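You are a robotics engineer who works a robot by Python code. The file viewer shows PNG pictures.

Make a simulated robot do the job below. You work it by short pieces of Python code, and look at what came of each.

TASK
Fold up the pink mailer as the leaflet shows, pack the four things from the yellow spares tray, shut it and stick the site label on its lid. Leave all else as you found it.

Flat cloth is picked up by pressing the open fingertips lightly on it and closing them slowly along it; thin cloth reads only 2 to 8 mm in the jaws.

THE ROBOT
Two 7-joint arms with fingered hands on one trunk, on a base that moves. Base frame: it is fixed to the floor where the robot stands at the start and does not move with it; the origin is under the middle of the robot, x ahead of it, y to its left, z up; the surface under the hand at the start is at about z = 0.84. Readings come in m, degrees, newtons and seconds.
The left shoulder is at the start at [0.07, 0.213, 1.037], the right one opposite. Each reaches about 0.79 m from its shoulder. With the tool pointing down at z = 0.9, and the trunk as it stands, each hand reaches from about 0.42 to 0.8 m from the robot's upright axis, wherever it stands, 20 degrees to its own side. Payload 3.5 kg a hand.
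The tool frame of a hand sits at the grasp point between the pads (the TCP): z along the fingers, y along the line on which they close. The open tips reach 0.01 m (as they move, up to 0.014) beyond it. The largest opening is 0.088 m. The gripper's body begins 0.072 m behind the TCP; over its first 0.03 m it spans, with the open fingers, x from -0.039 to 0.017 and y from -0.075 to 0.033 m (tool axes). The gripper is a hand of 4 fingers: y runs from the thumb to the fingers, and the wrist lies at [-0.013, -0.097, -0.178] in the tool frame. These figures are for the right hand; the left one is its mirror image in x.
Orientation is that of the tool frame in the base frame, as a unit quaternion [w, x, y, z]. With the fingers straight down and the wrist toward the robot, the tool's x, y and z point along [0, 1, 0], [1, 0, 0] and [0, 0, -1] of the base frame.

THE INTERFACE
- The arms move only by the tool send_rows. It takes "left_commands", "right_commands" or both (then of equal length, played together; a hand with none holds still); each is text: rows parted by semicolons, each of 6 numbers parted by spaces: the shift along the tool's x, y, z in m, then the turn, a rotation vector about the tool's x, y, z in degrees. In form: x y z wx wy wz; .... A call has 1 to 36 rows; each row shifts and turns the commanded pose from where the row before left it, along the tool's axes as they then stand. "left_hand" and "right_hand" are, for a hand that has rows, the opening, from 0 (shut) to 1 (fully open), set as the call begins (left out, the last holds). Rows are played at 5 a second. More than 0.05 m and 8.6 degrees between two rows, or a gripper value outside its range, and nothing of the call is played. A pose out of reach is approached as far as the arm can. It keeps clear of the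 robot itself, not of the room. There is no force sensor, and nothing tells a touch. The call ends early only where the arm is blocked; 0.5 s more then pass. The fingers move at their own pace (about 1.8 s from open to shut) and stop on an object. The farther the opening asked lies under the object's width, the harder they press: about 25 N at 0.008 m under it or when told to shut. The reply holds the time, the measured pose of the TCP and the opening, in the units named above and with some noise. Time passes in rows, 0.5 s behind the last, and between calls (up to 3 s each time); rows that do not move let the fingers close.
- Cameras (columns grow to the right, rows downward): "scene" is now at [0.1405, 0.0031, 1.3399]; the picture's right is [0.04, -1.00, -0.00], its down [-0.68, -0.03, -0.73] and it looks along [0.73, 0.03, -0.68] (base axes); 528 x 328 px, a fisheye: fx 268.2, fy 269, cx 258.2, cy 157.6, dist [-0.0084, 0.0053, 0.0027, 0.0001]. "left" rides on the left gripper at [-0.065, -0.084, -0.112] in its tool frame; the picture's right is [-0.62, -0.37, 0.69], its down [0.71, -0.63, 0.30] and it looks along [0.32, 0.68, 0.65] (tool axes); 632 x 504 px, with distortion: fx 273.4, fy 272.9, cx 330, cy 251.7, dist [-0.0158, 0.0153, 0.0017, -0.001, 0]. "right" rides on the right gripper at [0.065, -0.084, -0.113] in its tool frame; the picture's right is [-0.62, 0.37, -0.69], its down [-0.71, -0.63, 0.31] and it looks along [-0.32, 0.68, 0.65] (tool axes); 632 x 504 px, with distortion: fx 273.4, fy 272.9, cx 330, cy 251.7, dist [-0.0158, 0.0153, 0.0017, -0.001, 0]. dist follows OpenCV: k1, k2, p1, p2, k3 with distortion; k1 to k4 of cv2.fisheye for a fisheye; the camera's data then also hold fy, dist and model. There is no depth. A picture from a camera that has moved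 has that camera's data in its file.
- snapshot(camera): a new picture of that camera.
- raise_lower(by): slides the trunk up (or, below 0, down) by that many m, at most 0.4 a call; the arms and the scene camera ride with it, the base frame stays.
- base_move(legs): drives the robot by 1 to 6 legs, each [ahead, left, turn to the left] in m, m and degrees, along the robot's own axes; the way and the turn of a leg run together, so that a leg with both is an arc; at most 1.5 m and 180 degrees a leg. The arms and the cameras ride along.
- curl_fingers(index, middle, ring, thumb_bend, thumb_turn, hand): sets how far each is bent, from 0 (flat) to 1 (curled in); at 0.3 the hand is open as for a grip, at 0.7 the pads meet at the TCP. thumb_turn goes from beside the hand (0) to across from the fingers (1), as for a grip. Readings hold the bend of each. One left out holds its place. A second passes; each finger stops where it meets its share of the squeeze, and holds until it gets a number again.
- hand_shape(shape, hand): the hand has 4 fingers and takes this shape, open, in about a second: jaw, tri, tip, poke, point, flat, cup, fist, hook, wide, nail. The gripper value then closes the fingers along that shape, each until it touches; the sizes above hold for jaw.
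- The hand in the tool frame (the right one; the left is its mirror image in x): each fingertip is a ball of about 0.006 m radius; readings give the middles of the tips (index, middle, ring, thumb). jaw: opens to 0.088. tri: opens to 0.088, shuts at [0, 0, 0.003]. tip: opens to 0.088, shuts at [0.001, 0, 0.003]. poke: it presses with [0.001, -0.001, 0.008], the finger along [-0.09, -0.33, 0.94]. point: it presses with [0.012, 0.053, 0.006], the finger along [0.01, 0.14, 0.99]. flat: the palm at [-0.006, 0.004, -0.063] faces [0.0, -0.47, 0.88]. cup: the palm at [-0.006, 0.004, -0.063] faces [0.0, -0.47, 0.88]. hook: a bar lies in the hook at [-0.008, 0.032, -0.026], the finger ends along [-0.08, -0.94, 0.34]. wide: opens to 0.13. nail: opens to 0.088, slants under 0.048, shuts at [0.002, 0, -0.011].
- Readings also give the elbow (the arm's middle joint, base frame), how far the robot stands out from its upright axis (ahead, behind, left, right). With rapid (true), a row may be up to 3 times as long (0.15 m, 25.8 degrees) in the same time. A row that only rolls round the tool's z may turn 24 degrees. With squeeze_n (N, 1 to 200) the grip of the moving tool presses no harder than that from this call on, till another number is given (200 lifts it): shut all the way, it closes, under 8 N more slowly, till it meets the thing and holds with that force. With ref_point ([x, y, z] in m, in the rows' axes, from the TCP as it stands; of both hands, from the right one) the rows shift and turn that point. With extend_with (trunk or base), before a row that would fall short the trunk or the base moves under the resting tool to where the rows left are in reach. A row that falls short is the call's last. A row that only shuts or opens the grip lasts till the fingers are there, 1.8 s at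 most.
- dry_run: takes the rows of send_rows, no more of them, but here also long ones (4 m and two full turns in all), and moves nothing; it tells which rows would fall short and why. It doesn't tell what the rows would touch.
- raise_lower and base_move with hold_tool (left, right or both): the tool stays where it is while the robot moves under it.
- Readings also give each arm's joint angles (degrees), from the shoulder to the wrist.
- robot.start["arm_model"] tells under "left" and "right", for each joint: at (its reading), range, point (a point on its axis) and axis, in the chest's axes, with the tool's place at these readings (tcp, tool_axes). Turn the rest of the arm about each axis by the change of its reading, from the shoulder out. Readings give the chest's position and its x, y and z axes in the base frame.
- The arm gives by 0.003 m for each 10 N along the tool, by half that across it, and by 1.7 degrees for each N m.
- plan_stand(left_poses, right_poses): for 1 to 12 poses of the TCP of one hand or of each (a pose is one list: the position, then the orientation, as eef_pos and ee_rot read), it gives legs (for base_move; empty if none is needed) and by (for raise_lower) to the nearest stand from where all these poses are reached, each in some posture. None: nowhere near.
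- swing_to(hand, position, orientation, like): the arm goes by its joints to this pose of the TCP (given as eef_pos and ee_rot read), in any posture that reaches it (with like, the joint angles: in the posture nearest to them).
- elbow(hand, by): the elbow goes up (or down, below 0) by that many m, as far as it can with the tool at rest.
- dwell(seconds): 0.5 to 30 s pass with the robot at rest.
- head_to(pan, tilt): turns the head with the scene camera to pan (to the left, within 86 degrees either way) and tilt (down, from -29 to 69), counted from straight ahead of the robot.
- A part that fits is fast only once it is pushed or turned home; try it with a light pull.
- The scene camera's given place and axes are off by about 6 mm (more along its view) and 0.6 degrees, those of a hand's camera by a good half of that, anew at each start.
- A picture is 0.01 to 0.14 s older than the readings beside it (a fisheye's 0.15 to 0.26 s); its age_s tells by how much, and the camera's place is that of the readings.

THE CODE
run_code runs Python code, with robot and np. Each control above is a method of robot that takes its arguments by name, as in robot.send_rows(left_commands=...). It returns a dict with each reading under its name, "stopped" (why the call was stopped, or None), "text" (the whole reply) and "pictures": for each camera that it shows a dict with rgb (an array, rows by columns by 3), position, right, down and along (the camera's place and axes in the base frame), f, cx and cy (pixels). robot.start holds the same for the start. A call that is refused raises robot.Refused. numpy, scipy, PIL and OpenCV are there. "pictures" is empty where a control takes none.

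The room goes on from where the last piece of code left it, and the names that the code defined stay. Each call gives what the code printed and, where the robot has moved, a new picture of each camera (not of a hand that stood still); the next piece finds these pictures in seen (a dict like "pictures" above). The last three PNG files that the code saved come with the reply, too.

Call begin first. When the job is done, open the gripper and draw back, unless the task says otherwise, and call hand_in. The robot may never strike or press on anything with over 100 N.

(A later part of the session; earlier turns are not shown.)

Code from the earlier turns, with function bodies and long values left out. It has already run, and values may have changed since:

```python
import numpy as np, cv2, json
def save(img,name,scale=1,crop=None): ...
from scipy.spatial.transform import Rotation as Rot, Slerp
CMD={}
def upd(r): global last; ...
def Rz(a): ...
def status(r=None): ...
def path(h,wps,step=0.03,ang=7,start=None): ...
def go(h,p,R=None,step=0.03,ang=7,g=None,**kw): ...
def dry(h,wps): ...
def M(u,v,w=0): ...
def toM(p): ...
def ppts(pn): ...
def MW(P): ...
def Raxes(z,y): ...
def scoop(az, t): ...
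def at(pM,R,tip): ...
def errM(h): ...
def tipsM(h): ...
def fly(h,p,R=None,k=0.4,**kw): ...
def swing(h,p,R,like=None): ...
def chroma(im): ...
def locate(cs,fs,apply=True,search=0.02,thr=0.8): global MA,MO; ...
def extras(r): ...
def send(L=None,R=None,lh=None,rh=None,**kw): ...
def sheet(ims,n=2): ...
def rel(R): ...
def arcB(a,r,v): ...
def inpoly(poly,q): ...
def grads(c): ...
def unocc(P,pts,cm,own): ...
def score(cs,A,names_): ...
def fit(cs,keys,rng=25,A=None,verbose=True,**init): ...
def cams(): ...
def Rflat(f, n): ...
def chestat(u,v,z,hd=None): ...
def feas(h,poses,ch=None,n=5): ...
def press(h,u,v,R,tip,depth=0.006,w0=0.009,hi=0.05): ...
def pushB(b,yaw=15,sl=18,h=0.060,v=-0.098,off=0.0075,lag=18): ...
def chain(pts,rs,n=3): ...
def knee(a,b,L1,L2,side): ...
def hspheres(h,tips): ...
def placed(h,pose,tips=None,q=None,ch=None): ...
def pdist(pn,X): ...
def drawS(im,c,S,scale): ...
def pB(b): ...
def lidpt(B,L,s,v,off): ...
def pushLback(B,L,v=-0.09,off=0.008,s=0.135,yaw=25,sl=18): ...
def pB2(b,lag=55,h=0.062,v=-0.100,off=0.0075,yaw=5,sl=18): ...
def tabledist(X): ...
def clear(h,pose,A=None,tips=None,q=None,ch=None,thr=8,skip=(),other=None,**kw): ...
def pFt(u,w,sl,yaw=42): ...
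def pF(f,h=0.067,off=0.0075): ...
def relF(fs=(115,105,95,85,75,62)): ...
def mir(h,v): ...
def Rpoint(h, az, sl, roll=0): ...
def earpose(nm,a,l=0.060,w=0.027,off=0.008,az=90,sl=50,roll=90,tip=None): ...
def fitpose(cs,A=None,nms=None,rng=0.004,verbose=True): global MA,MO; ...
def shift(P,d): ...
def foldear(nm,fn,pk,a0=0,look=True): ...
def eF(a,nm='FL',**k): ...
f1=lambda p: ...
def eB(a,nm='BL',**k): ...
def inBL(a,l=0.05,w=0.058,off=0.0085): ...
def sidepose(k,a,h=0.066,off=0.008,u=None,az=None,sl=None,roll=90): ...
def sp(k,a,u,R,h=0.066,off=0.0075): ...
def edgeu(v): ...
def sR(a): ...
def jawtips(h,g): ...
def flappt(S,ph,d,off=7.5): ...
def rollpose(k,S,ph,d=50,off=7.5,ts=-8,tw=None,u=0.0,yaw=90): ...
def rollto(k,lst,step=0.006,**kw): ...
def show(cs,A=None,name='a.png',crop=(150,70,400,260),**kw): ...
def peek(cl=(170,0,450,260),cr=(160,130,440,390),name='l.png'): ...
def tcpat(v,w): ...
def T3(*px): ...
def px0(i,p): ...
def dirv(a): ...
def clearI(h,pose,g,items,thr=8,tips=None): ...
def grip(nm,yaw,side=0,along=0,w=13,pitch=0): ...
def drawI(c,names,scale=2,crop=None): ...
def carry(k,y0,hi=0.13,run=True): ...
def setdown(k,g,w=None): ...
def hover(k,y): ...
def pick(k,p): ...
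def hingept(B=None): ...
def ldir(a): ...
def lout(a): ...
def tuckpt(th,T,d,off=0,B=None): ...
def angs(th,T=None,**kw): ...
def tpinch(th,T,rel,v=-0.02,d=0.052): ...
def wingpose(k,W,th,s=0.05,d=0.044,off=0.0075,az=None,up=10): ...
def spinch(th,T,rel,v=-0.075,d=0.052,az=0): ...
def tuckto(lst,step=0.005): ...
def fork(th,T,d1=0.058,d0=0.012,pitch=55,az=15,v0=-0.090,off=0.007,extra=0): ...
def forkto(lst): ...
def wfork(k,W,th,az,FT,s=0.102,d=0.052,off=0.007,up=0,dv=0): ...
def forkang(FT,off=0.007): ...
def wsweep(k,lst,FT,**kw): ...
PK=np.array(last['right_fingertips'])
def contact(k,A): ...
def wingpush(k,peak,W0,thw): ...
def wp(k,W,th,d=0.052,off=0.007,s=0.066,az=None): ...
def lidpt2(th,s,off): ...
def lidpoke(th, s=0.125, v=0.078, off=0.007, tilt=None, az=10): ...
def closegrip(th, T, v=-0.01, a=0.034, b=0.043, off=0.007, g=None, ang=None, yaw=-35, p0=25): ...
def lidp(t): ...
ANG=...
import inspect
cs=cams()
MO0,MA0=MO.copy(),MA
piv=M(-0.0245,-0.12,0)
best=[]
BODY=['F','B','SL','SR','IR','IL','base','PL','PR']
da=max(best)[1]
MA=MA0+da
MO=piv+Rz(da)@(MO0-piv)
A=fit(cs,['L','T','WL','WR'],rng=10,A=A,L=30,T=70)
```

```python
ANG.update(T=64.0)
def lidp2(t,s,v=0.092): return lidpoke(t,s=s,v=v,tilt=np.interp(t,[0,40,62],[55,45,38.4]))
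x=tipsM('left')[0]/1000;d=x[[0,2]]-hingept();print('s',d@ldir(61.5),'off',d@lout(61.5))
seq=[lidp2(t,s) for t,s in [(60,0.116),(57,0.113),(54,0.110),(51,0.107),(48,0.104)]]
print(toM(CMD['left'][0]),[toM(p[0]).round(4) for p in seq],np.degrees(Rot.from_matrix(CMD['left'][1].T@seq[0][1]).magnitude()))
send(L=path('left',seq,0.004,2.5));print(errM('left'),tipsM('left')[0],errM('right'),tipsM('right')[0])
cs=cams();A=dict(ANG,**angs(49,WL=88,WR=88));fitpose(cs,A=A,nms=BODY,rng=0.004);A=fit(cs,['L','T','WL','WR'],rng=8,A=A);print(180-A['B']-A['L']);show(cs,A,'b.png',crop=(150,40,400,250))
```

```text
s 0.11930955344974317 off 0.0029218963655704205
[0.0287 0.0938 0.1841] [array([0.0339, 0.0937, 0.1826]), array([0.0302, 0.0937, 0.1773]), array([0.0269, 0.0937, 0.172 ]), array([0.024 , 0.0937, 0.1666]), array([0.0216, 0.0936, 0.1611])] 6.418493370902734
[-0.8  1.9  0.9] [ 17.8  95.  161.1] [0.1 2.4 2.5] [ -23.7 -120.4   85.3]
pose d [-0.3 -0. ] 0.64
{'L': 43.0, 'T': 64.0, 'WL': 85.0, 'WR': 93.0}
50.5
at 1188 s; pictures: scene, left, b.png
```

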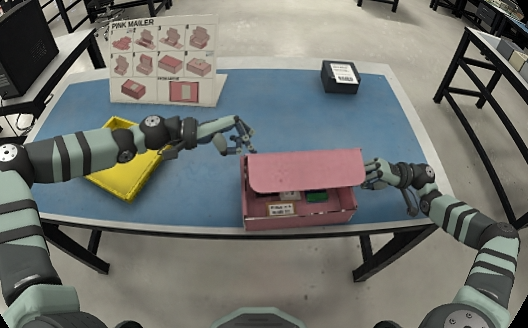

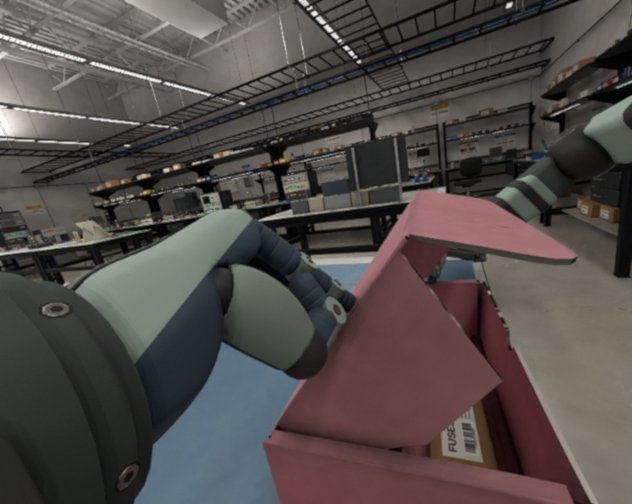

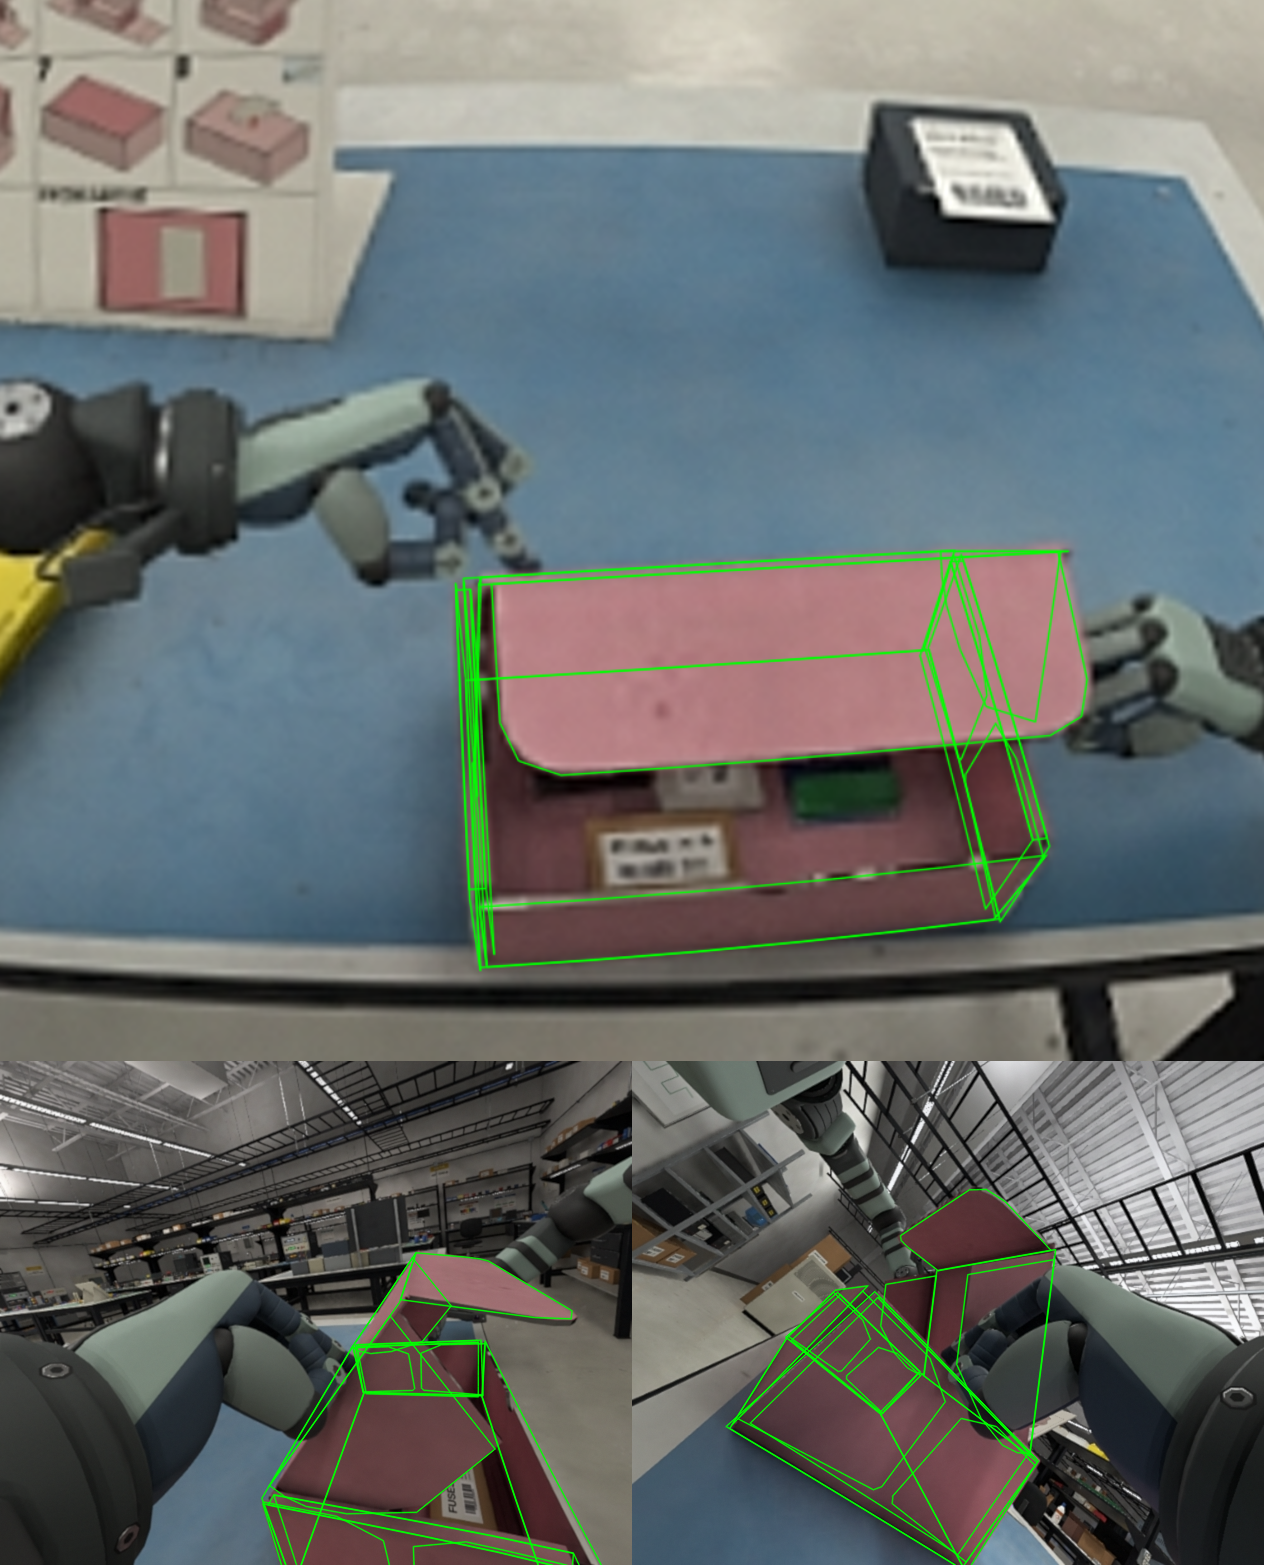

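```python
seq=[lidp2(t,s) for t,s in [(46,0.102),(44,0.101),(42,0.100)]]
send(L=path('left',seq,0.004,2.5));print(errM('left'),tipsM('left')[0],errM('right'),tipsM('right')[0])
seq=[lidp2(t,s) for t,s in [(40,0.099),(38,0.098),(36,0.097)]]
if np.abs(errM('left')).max()<3.5:
    send(L=path('left',seq,0.004,2.5));print(errM('left'),tipsM('left')[0],errM('right'),tipsM('right')[0])
cs=cams();A=dict(ANG,**angs(38,WL=88,WR=88));fitpose(cs,A=A,nms=BODY,rng=0.004);A=fit(cs,['L','T','WL','WR'],rng=8,A=A);print(180-A['B']-A['L']);show(cs,A,'b.png',crop=(150,40,400,250))
save(cs[2]['rgb'],'r.png',scale=3,crop=(150,100,500,420))
```

```text
[-0.7  2.2 -0.5] [ 13.7  93.5 150.5] [0.1 2.6 2.6] [ -24.7 -119.9   85.4]
[ 0.5 -0.1  0.4] [ 10.3  89.7 142.9] [0.  2.1 2.4] [ -24.8 -120.3   85.2]
pose d [ 0.3 -0. ] -0.11
{'L': 55.0, 'T': 63.0, 'WL': 86.5, 'WR': 91.5}
38.5
at 1190 s; pictures: scene, left, b.png, r.png
```

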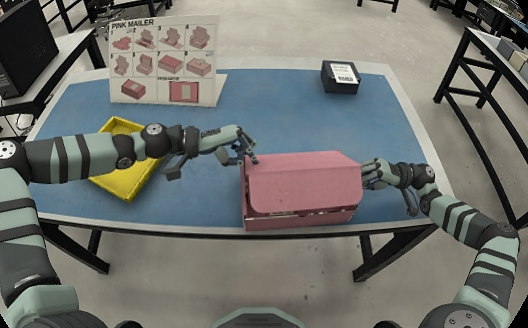

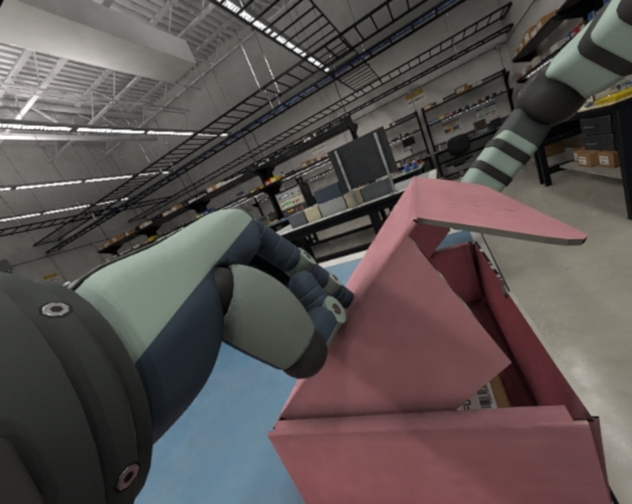

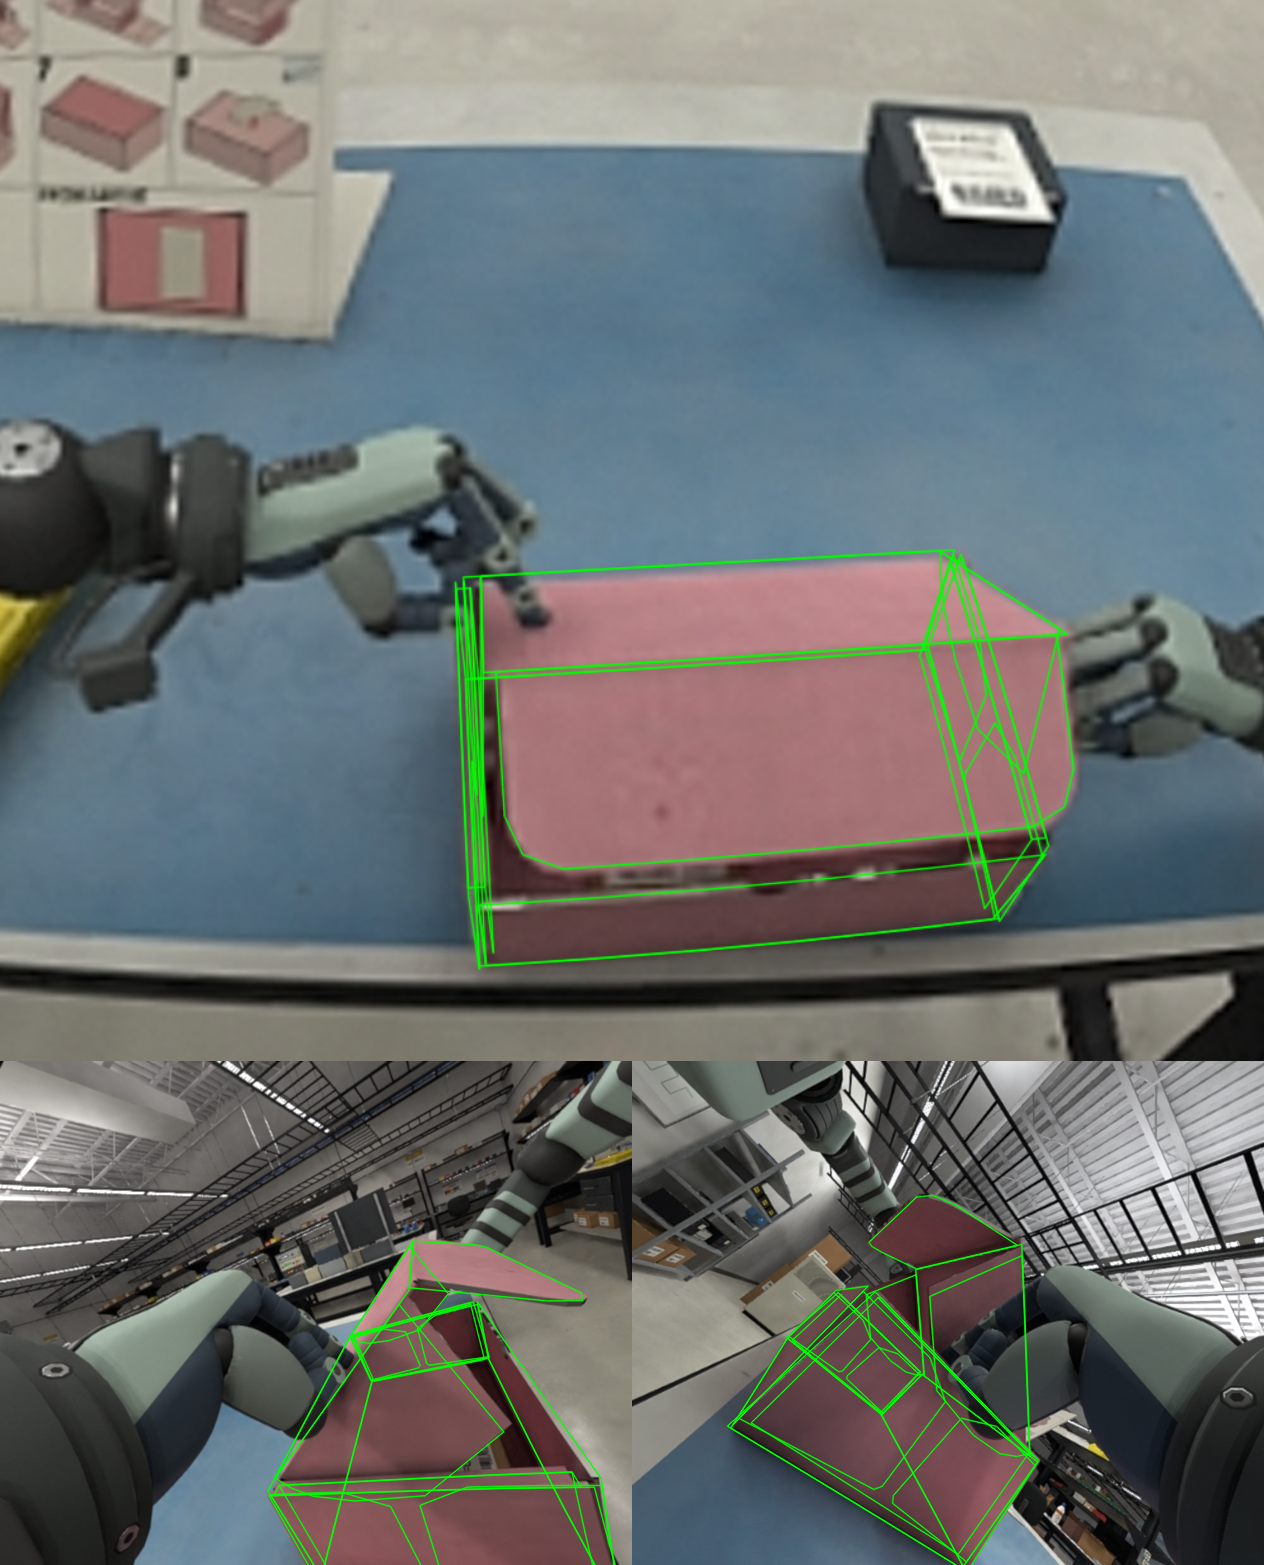

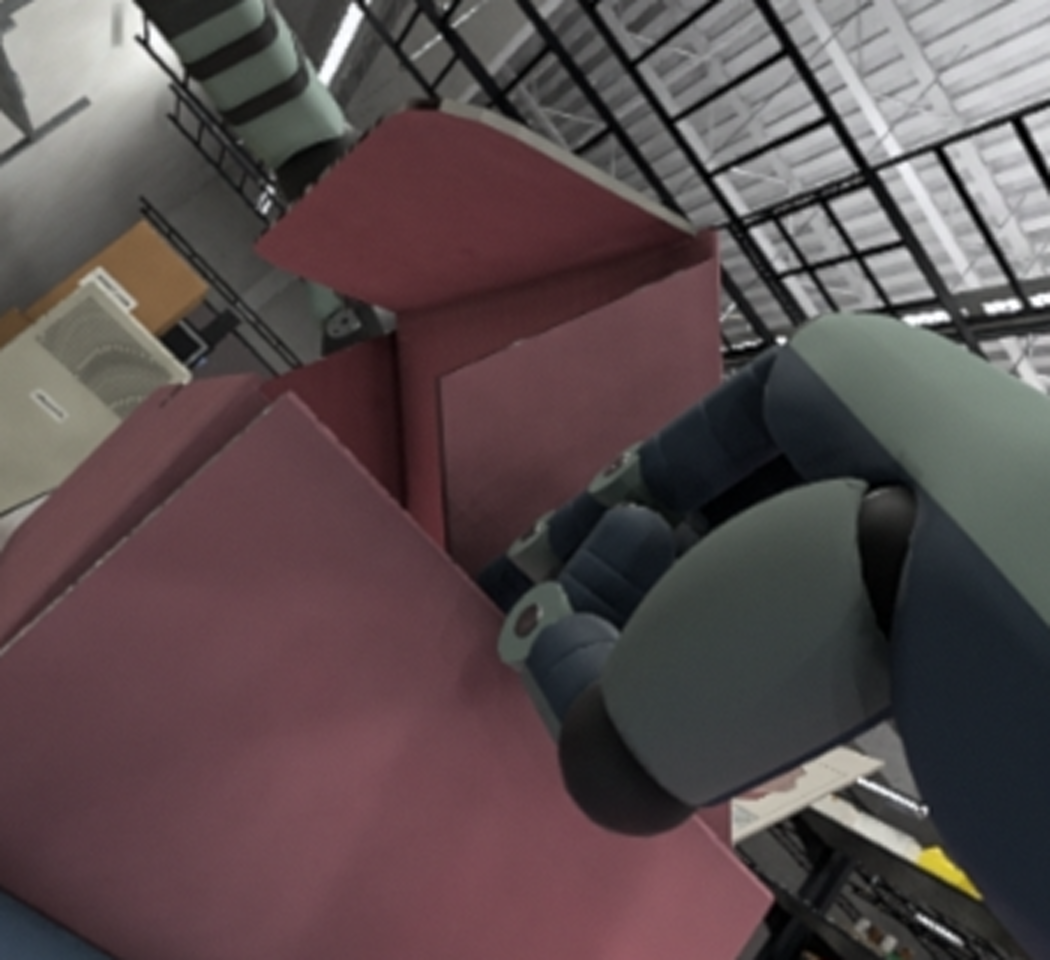

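```python
seq=[lidp2(t,s) for t,s in [(42,0.098),(48,0.099),(54,0.10),(60,0.10),(66,0.10),(72,0.10),(78,0.10)]]
send(L=path('left',seq,0.007,4));print(errM('left'),tipsM('left')[0],errM('right'),tipsM('right')[0])
fly('left',*shift(CMD['left'],(0.01,0.05,0.02)))
cs=cams();A=dict(ANG,**angs(62,WL=88,WR=88));fitpose(cs,A=A,nms=BODY,rng=0.004);A=fit(cs,['L','T'],rng=20,A=A);print(180-A['B']-A['L']);show(cs,A,'b.png',crop=(150,40,400,250))
```

```text
[-0.9  1.2 -0.9] [ 70.   92.7 178. ] [0.1 2.5 2.6] [ -24.8 -120.    85.4]
pose d [-0.7  0. ] 0.21
{'L': 34.5, 'T': 63.5}
59.0
at 1195 s; pictures: scene, left, b.png
```

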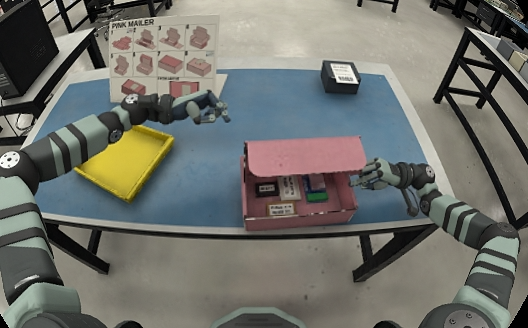

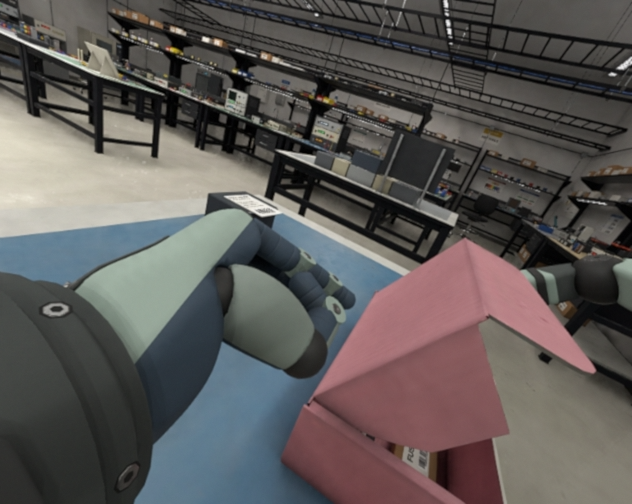

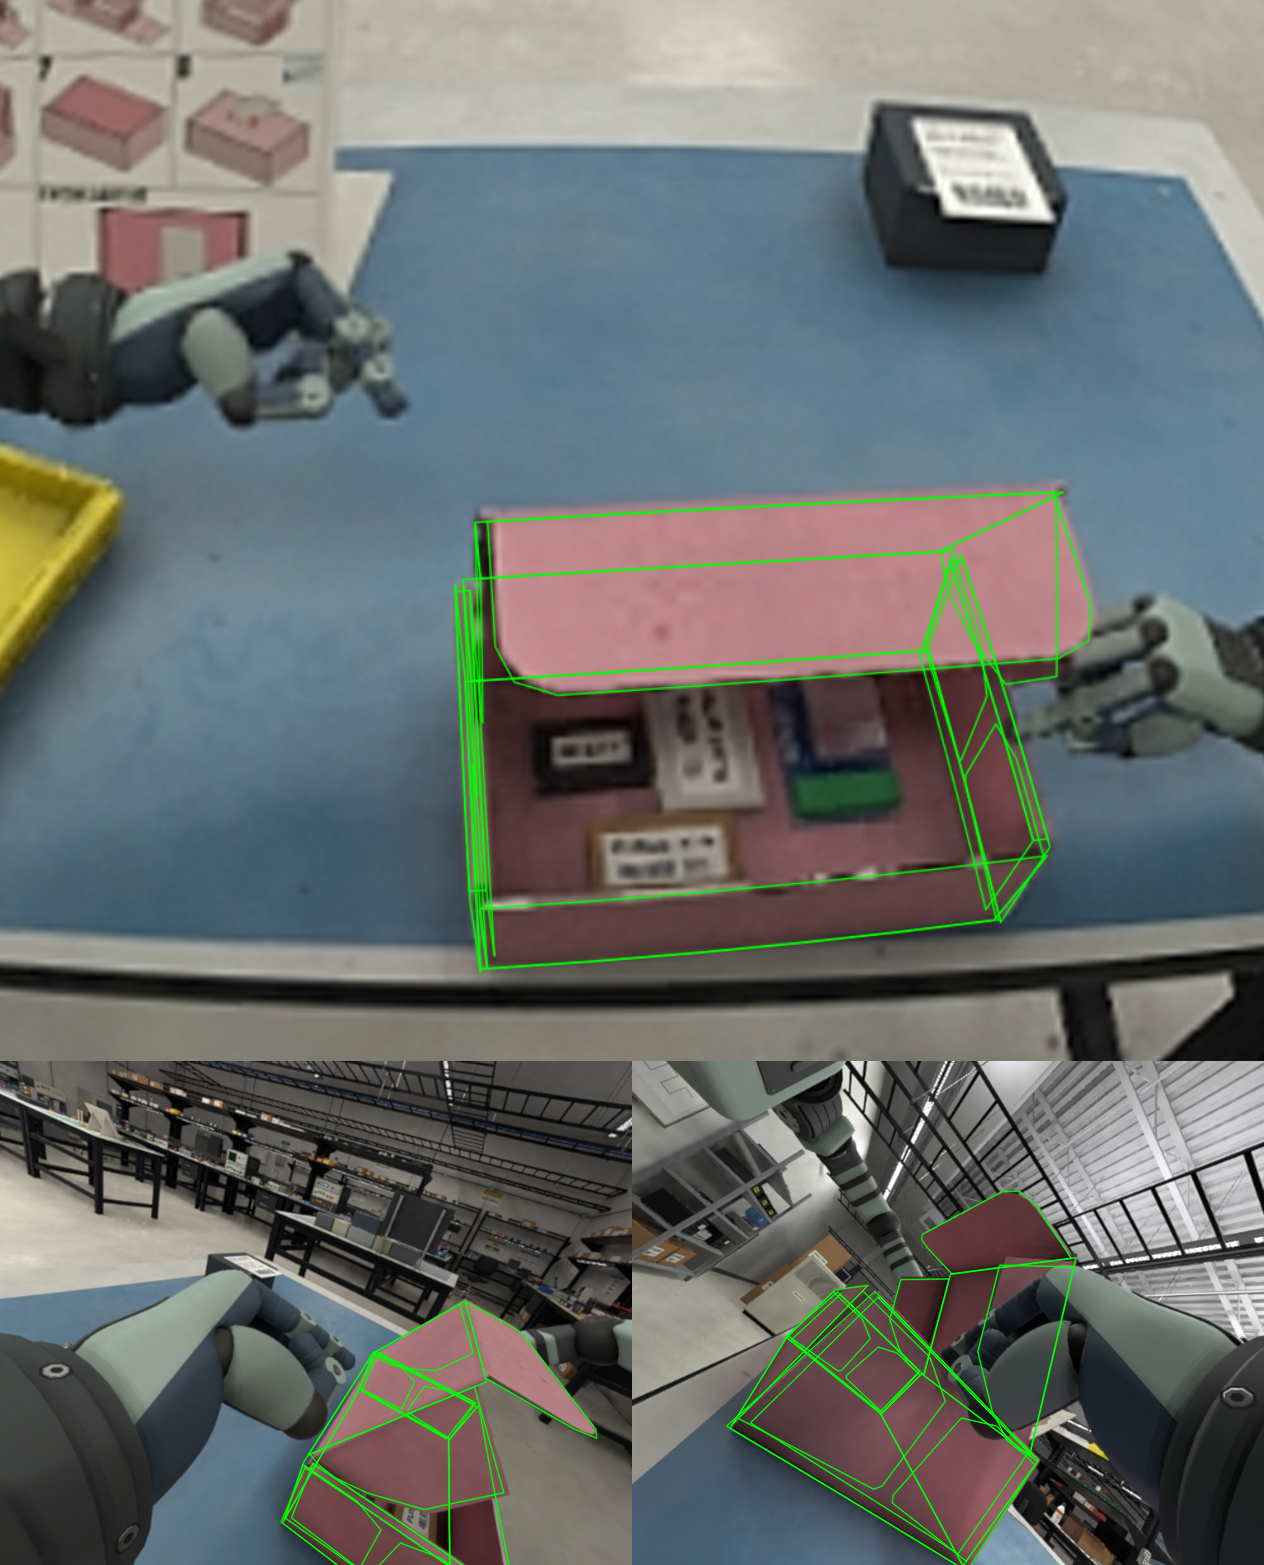

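```python
ANG.update(L=34.0,T=63.5,WL=87,WR=88)
oth=placed('right',CMD['right'])
def cg(th,T,**kw): return closegrip(th,T,yaw=-45,p0=25,**kw)
for th,T,kw in [(59.5,63.5,dict(g=1,ang=-22)),(59.5,63.5,{}),(52,63.5,{}),(46,65,{}),(42,70,{}),(40,80,{}),(38,88,{}),(36,98,{}),(35,104,{}),(31,104,{}),(27,104,{}),(23,103,{}),(20,102,{})]:
    p,g,an=cg(th,T,**kw);tp=jawtips('left',g);X=toM(p[0]+tp@p[1].T)*1000
    print(th,T,'g',round(g,2),'ang',round(an,1),'tips',X.round(0).tolist(),'tucktip',(tuckpt(th,T,0.072,0)*1000).round(1),clear('left',p,ANG,tips=tp,other=oth,**angs(th,T)))
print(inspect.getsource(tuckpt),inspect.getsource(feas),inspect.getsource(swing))
```

```text
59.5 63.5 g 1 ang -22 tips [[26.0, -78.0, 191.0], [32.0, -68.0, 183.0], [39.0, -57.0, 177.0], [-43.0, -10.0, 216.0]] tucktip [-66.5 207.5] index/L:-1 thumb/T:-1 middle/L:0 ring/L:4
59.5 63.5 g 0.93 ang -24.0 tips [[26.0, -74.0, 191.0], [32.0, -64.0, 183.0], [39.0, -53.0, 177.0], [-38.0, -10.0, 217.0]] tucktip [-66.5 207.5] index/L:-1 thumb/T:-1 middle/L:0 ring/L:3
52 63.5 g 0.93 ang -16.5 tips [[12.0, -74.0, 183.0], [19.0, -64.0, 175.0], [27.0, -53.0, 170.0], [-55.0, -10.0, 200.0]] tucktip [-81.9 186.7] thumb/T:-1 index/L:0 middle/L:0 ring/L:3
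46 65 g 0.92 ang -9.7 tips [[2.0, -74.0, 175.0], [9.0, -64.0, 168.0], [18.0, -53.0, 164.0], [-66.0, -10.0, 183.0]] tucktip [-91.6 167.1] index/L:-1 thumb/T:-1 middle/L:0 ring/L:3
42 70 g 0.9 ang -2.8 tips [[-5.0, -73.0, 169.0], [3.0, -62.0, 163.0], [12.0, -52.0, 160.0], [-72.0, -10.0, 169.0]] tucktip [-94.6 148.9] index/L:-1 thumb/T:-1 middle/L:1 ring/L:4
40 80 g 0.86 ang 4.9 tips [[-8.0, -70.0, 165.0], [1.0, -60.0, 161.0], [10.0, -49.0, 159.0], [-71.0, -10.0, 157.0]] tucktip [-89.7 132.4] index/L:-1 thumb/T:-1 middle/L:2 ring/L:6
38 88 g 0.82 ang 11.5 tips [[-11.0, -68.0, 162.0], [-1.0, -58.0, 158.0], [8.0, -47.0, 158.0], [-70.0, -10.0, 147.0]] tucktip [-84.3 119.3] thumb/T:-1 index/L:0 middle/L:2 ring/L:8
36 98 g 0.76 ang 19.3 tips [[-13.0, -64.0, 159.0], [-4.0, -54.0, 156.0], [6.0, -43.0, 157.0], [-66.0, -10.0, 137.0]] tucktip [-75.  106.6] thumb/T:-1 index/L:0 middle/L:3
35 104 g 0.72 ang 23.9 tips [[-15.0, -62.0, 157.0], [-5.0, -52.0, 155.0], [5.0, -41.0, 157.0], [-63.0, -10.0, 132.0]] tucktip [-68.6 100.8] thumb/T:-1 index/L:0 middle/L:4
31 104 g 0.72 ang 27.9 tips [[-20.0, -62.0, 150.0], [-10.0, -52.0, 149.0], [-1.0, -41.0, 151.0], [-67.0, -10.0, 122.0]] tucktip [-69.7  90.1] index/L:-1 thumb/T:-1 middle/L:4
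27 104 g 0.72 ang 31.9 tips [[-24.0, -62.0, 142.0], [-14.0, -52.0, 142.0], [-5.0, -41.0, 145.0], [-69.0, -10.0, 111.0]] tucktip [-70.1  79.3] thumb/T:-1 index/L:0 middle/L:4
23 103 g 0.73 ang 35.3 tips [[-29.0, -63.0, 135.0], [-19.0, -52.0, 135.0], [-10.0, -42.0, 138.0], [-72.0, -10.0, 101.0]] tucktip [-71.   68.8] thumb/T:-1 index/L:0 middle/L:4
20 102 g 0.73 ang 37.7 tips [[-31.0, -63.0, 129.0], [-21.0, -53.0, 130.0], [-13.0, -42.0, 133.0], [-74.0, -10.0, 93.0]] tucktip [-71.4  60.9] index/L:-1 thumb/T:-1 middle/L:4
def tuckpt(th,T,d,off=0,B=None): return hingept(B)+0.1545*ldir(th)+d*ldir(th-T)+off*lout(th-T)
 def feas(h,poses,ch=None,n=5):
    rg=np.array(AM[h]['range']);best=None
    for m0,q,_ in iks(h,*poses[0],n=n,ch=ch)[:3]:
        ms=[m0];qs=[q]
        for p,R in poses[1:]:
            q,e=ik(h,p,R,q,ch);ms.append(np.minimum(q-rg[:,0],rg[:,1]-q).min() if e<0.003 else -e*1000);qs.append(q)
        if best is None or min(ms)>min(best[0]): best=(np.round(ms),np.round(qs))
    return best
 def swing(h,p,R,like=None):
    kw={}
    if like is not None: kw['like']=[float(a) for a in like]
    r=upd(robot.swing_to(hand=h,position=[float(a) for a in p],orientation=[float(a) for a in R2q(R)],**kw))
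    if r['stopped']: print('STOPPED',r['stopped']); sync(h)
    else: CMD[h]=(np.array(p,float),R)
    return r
at 1195 s; pictures: none, as the robot has not moved
```

```python
fly('left',*shift(CMD['left'],(-0.02,0.0,0.08)))
upd(robot.hand_shape(shape='jaw',hand='left'));upd(robot.dwell(seconds=1.5))
P0,g0,_=cg(60,63.5,g=1,ang=-22)
pre=shift(P0,(0.006,0,0.035))
L_=[pre,P0]+[cg(*x)[0] for x in [(52,63.5),(46,65),(42,70),(38,88),(35,104),(27,104),(20,102)]]
print(feas('left',L_));print(dry('left',L_)['text'][:300])
mid=path('left',[pre],0.03,7)
print([clear('left',p,ANG,tips=jawtips('left',1),other=oth,thr=15) for p in mid])
```

```text
(array([32., 33., 35., 36., 35., 28., 22., 19., 18.]), array([[121.,   9.,  74.,  80.,  38., -36., -15.],
       [118.,  10.,  73.,  84.,  36., -31., -15.],
       [119.,  12.,  73.,  93.,  36., -22., -14.],
       [120.,  13.,  73., 101.,  35., -12., -14.],
       [121.,  12.,  72., 107.,  35.,  -2., -14.],
       [123.,  11.,  70., 116.,  35.,  16., -16.],
       [124.,   7.,  67., 122.,  36.,  33., -17.],
       [123.,   2.,  65., 125.,  39.,  46., -15.],
       [121.,  -3.,  63., 126.,  44.,  56., -11.]]))
every row is in reach
every row is in reach
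left fingertips at the last pose, as now bent (base frame): [[0.497, 0.0, 0.973], [0.51, 0.005, 0.975], [0.521, 0.014, 0.978], [0.458, 0.078, 0.928]]
['', '', '', '', '', '', '']
at 1201 s; pictures: scene, left
```

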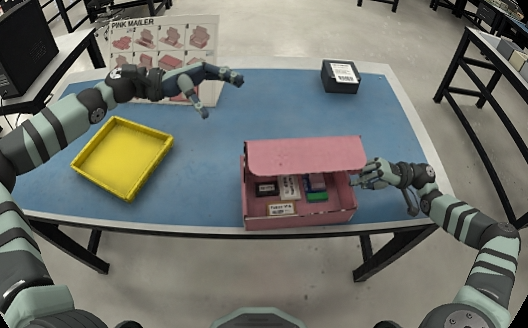

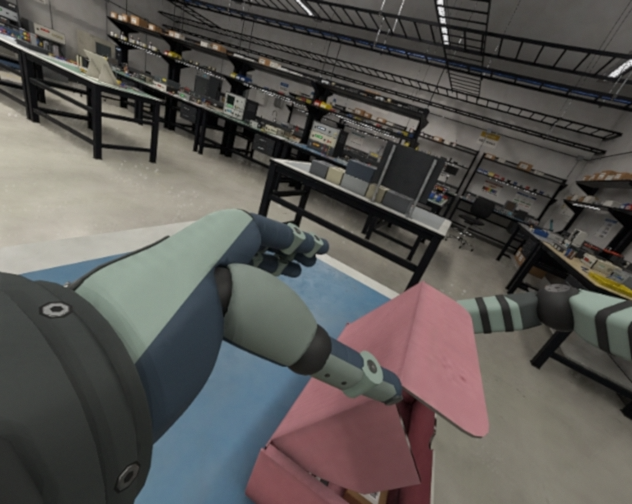

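```python
fly('left',*pre,g=0.93);fly('left',*pre)
P0,g0,_=cg(60,63.5)
fly('left',*shift(P0,(0.003,0,0.008)),step=0.01)
print(errM('left'),tipsM('left'));status()
cs=cams();show(cs,ANG,'b.png',crop=(150,40,400,250))
```

```text
[-0.  -0.5  0.4] [[ 26.7 -72.7 200. ]
 [ 35.3 -64.5 191.6]
 [ 42.5 -54.1 185.4]
 [-33.7 -10.7 227. ]]
left pos [0.529  0.0215 1.0538] err [-0.0001 -0.0005  0.0004] angerr 0.1 open 0.081 jaw q [127.5, 6.1, 55.5, 83.8, 13.7, -38.9, -0.5]
right pos [ 0.4856 -0.0574  0.9223] err [ 0.0009 -0.0006  0.0006] angerr 0.2 open 0.0 poke q [58.7, 62.2, 83.4, 77.4, -48.2, -76.6, -80.6]
t 1206.7 base [0.1328, 0.2844, -18.2] chest [0.1346, 0.2817, 1.1311] stopped None
at 1207 s; pictures: scene, left, b.png
```

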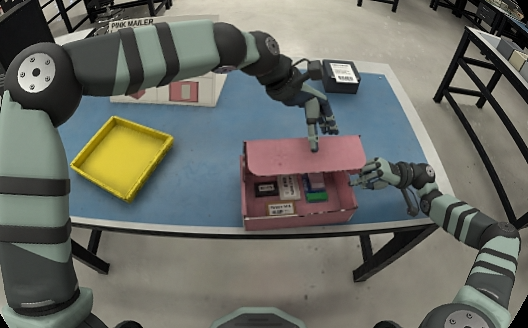

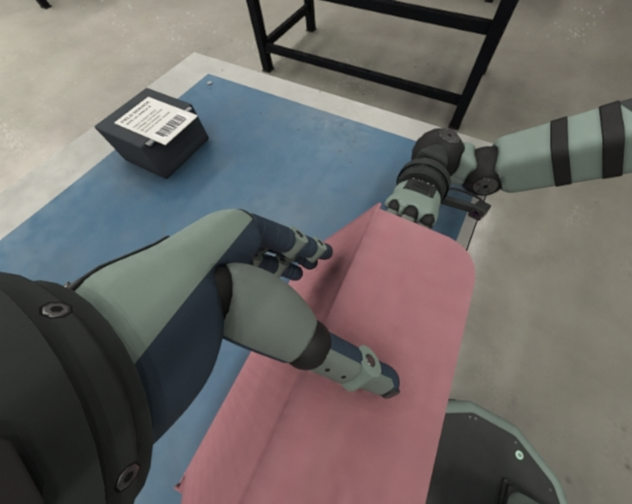

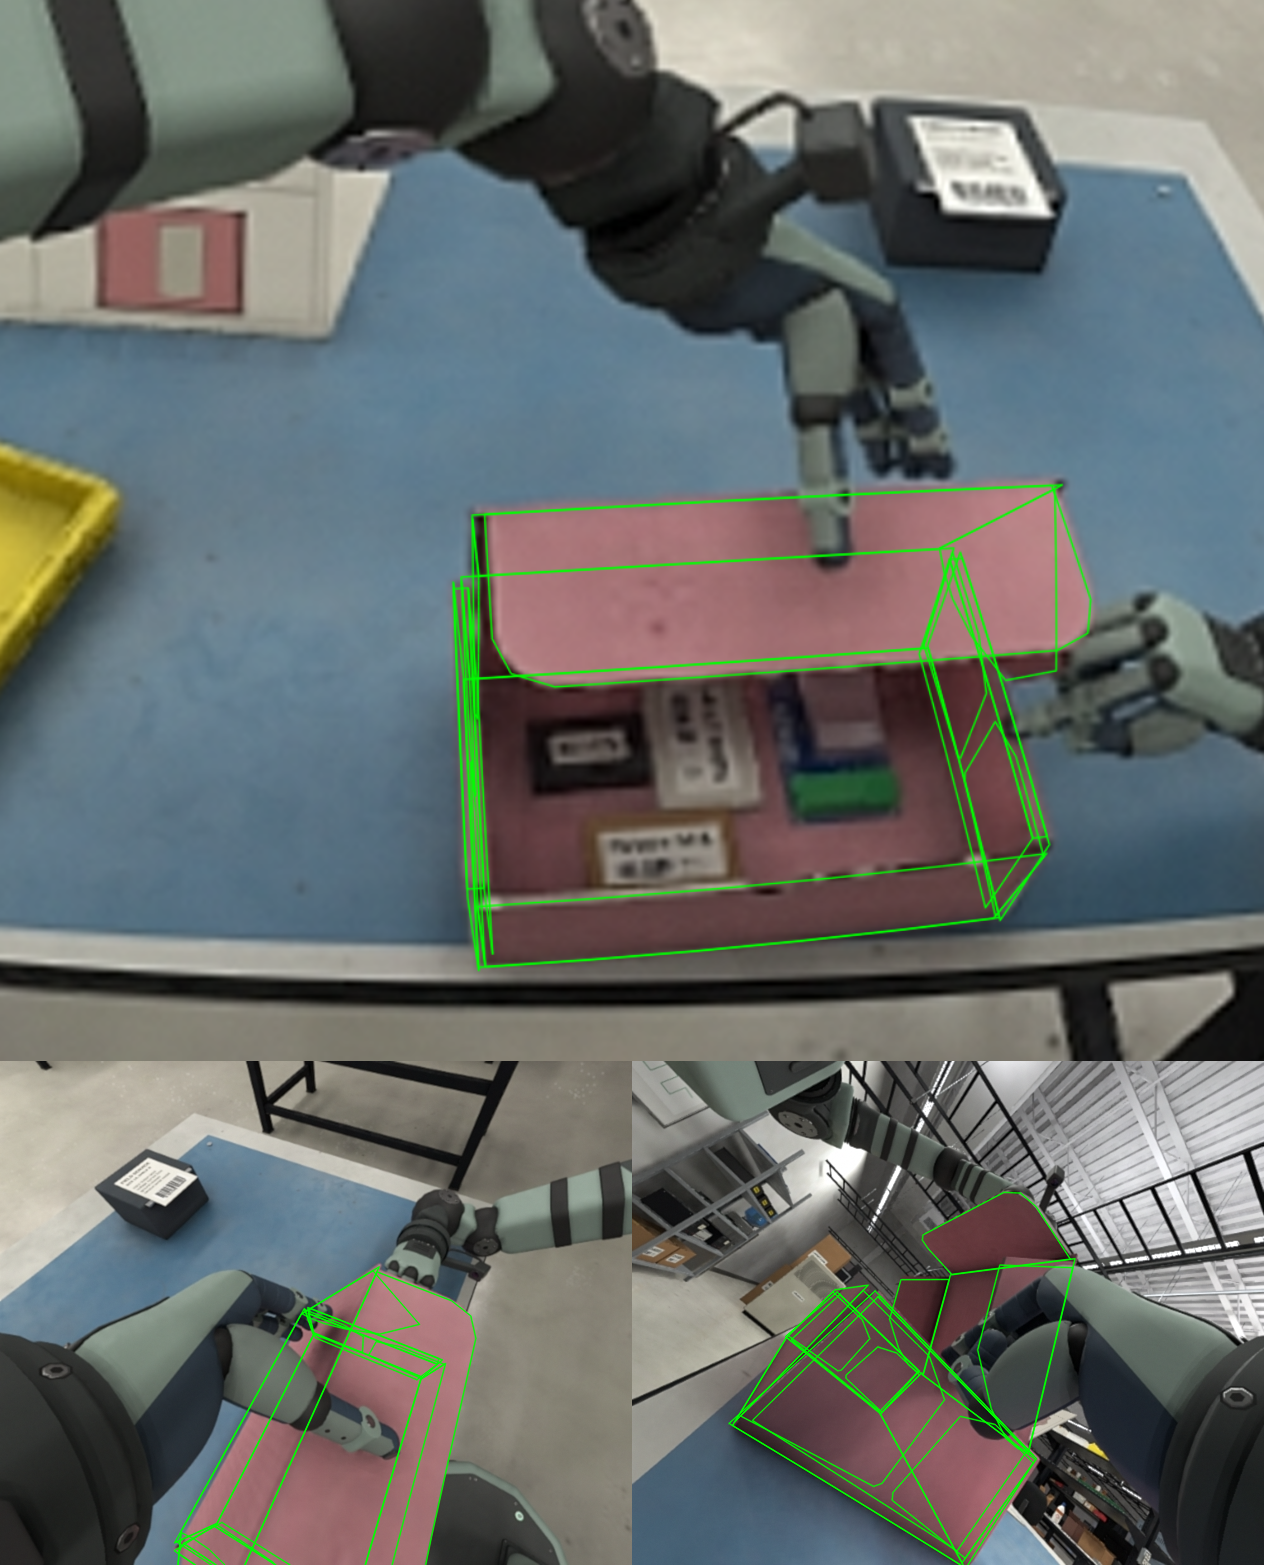

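```python
for i in range(3):
    upd(robot.dwell(seconds=0.5));print(errM('right'),tipsM('right')[0],toM(CMD['right'][0]+CMD['right'][1]@PK[0]).round(4))
save(cs[2]['rgb'],'r.png',scale=4,crop=(230,220,400,380))
```

```text
[ 0.9 -0.3  0.7] [ -23.8 -122.9   83. ] [-0.0254 -0.1232  0.081 ]
[ 0.9 -0.3  0.7] [ -23.8 -122.9   83. ] [-0.0254 -0.1232  0.081 ]
[ 0.9 -0.3  0.7] [ -23.8 -122.9   83. ] [-0.0254 -0.1232  0.081 ]
at 1208 s; pictures: scene, r.png
```

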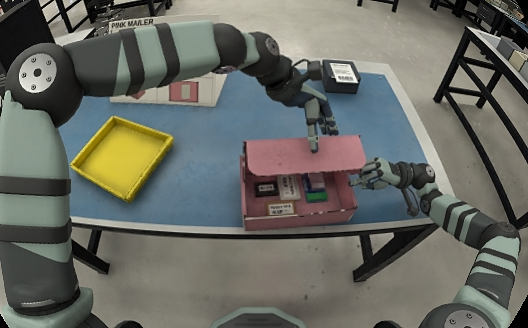

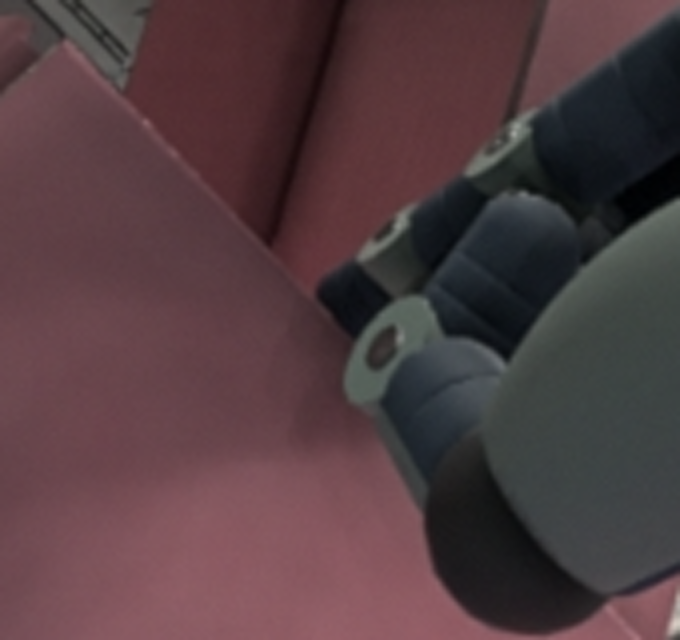

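```python
go('right',*shift(CMD['right'],(0,0.001,-0.001)))
def cstep(th,T,**kw):
    p,g,an=cg(th,T,**kw);go('left',*p,step=0.004,ang=2.5,g=g);print(th,T,round(g,2),errM('left'),tipsM('left')[[0,3]].round(0).tolist(),errM('right'))
for x in [(57,63.5),(52,63.5),(46,65),(42,70),(40,80)]: cstep(*x)
def chk(th,T,rng=8):
    global cs,A
    cs=cams();A=dict(ANG,**angs(th,T));fitpose(cs,A=A,nms=BODY,rng=0.004);A=fit(cs,['L','T'],rng=rng,A=A);t=180-A['B']-A['L'];print('theta',t,'tucktip',(tuckpt(t,A['T'],0.072)*1000).round(1));show(cs,A,'b.png',crop=(150,40,400,250))
chk(40,80)
```

```text
57 63.5 0.93 [0.7 1.7 0.6] [[24.0, -72.0, 189.0], [-44.0, -7.0, 213.0]] [ 0.7 -1.2  1.2]
52 63.5 0.93 [0.8 2.2 0.2] [[13.0, -71.0, 183.0], [-55.0, -7.0, 201.0]] [ 0.7 -1.1  1.2]
46 65 0.92 [-0.1  1.4  1. ] [[2.0, -72.0, 176.0], [-65.0, -10.0, 185.0]] [ 0.7 -0.9  1.4]
42 70 0.9 [1.4 1.2 1.3] [[-5.0, -71.0, 169.0], [-70.0, -11.0, 172.0]] [ 0.6 -1.   1.5]
40 80 0.86 [-0.3  2.   0.2] [[-8.0, -69.0, 165.0], [-69.0, -12.0, 157.0]] [ 0.5 -0.9  1.5]
pose d [-0.3 -0.3] 0.0
{'L': 52.5, 'T': 83.0}
theta 41.0 tucktip [-86.3 132.5]
at 1216 s; pictures: scene, left, b.png
```

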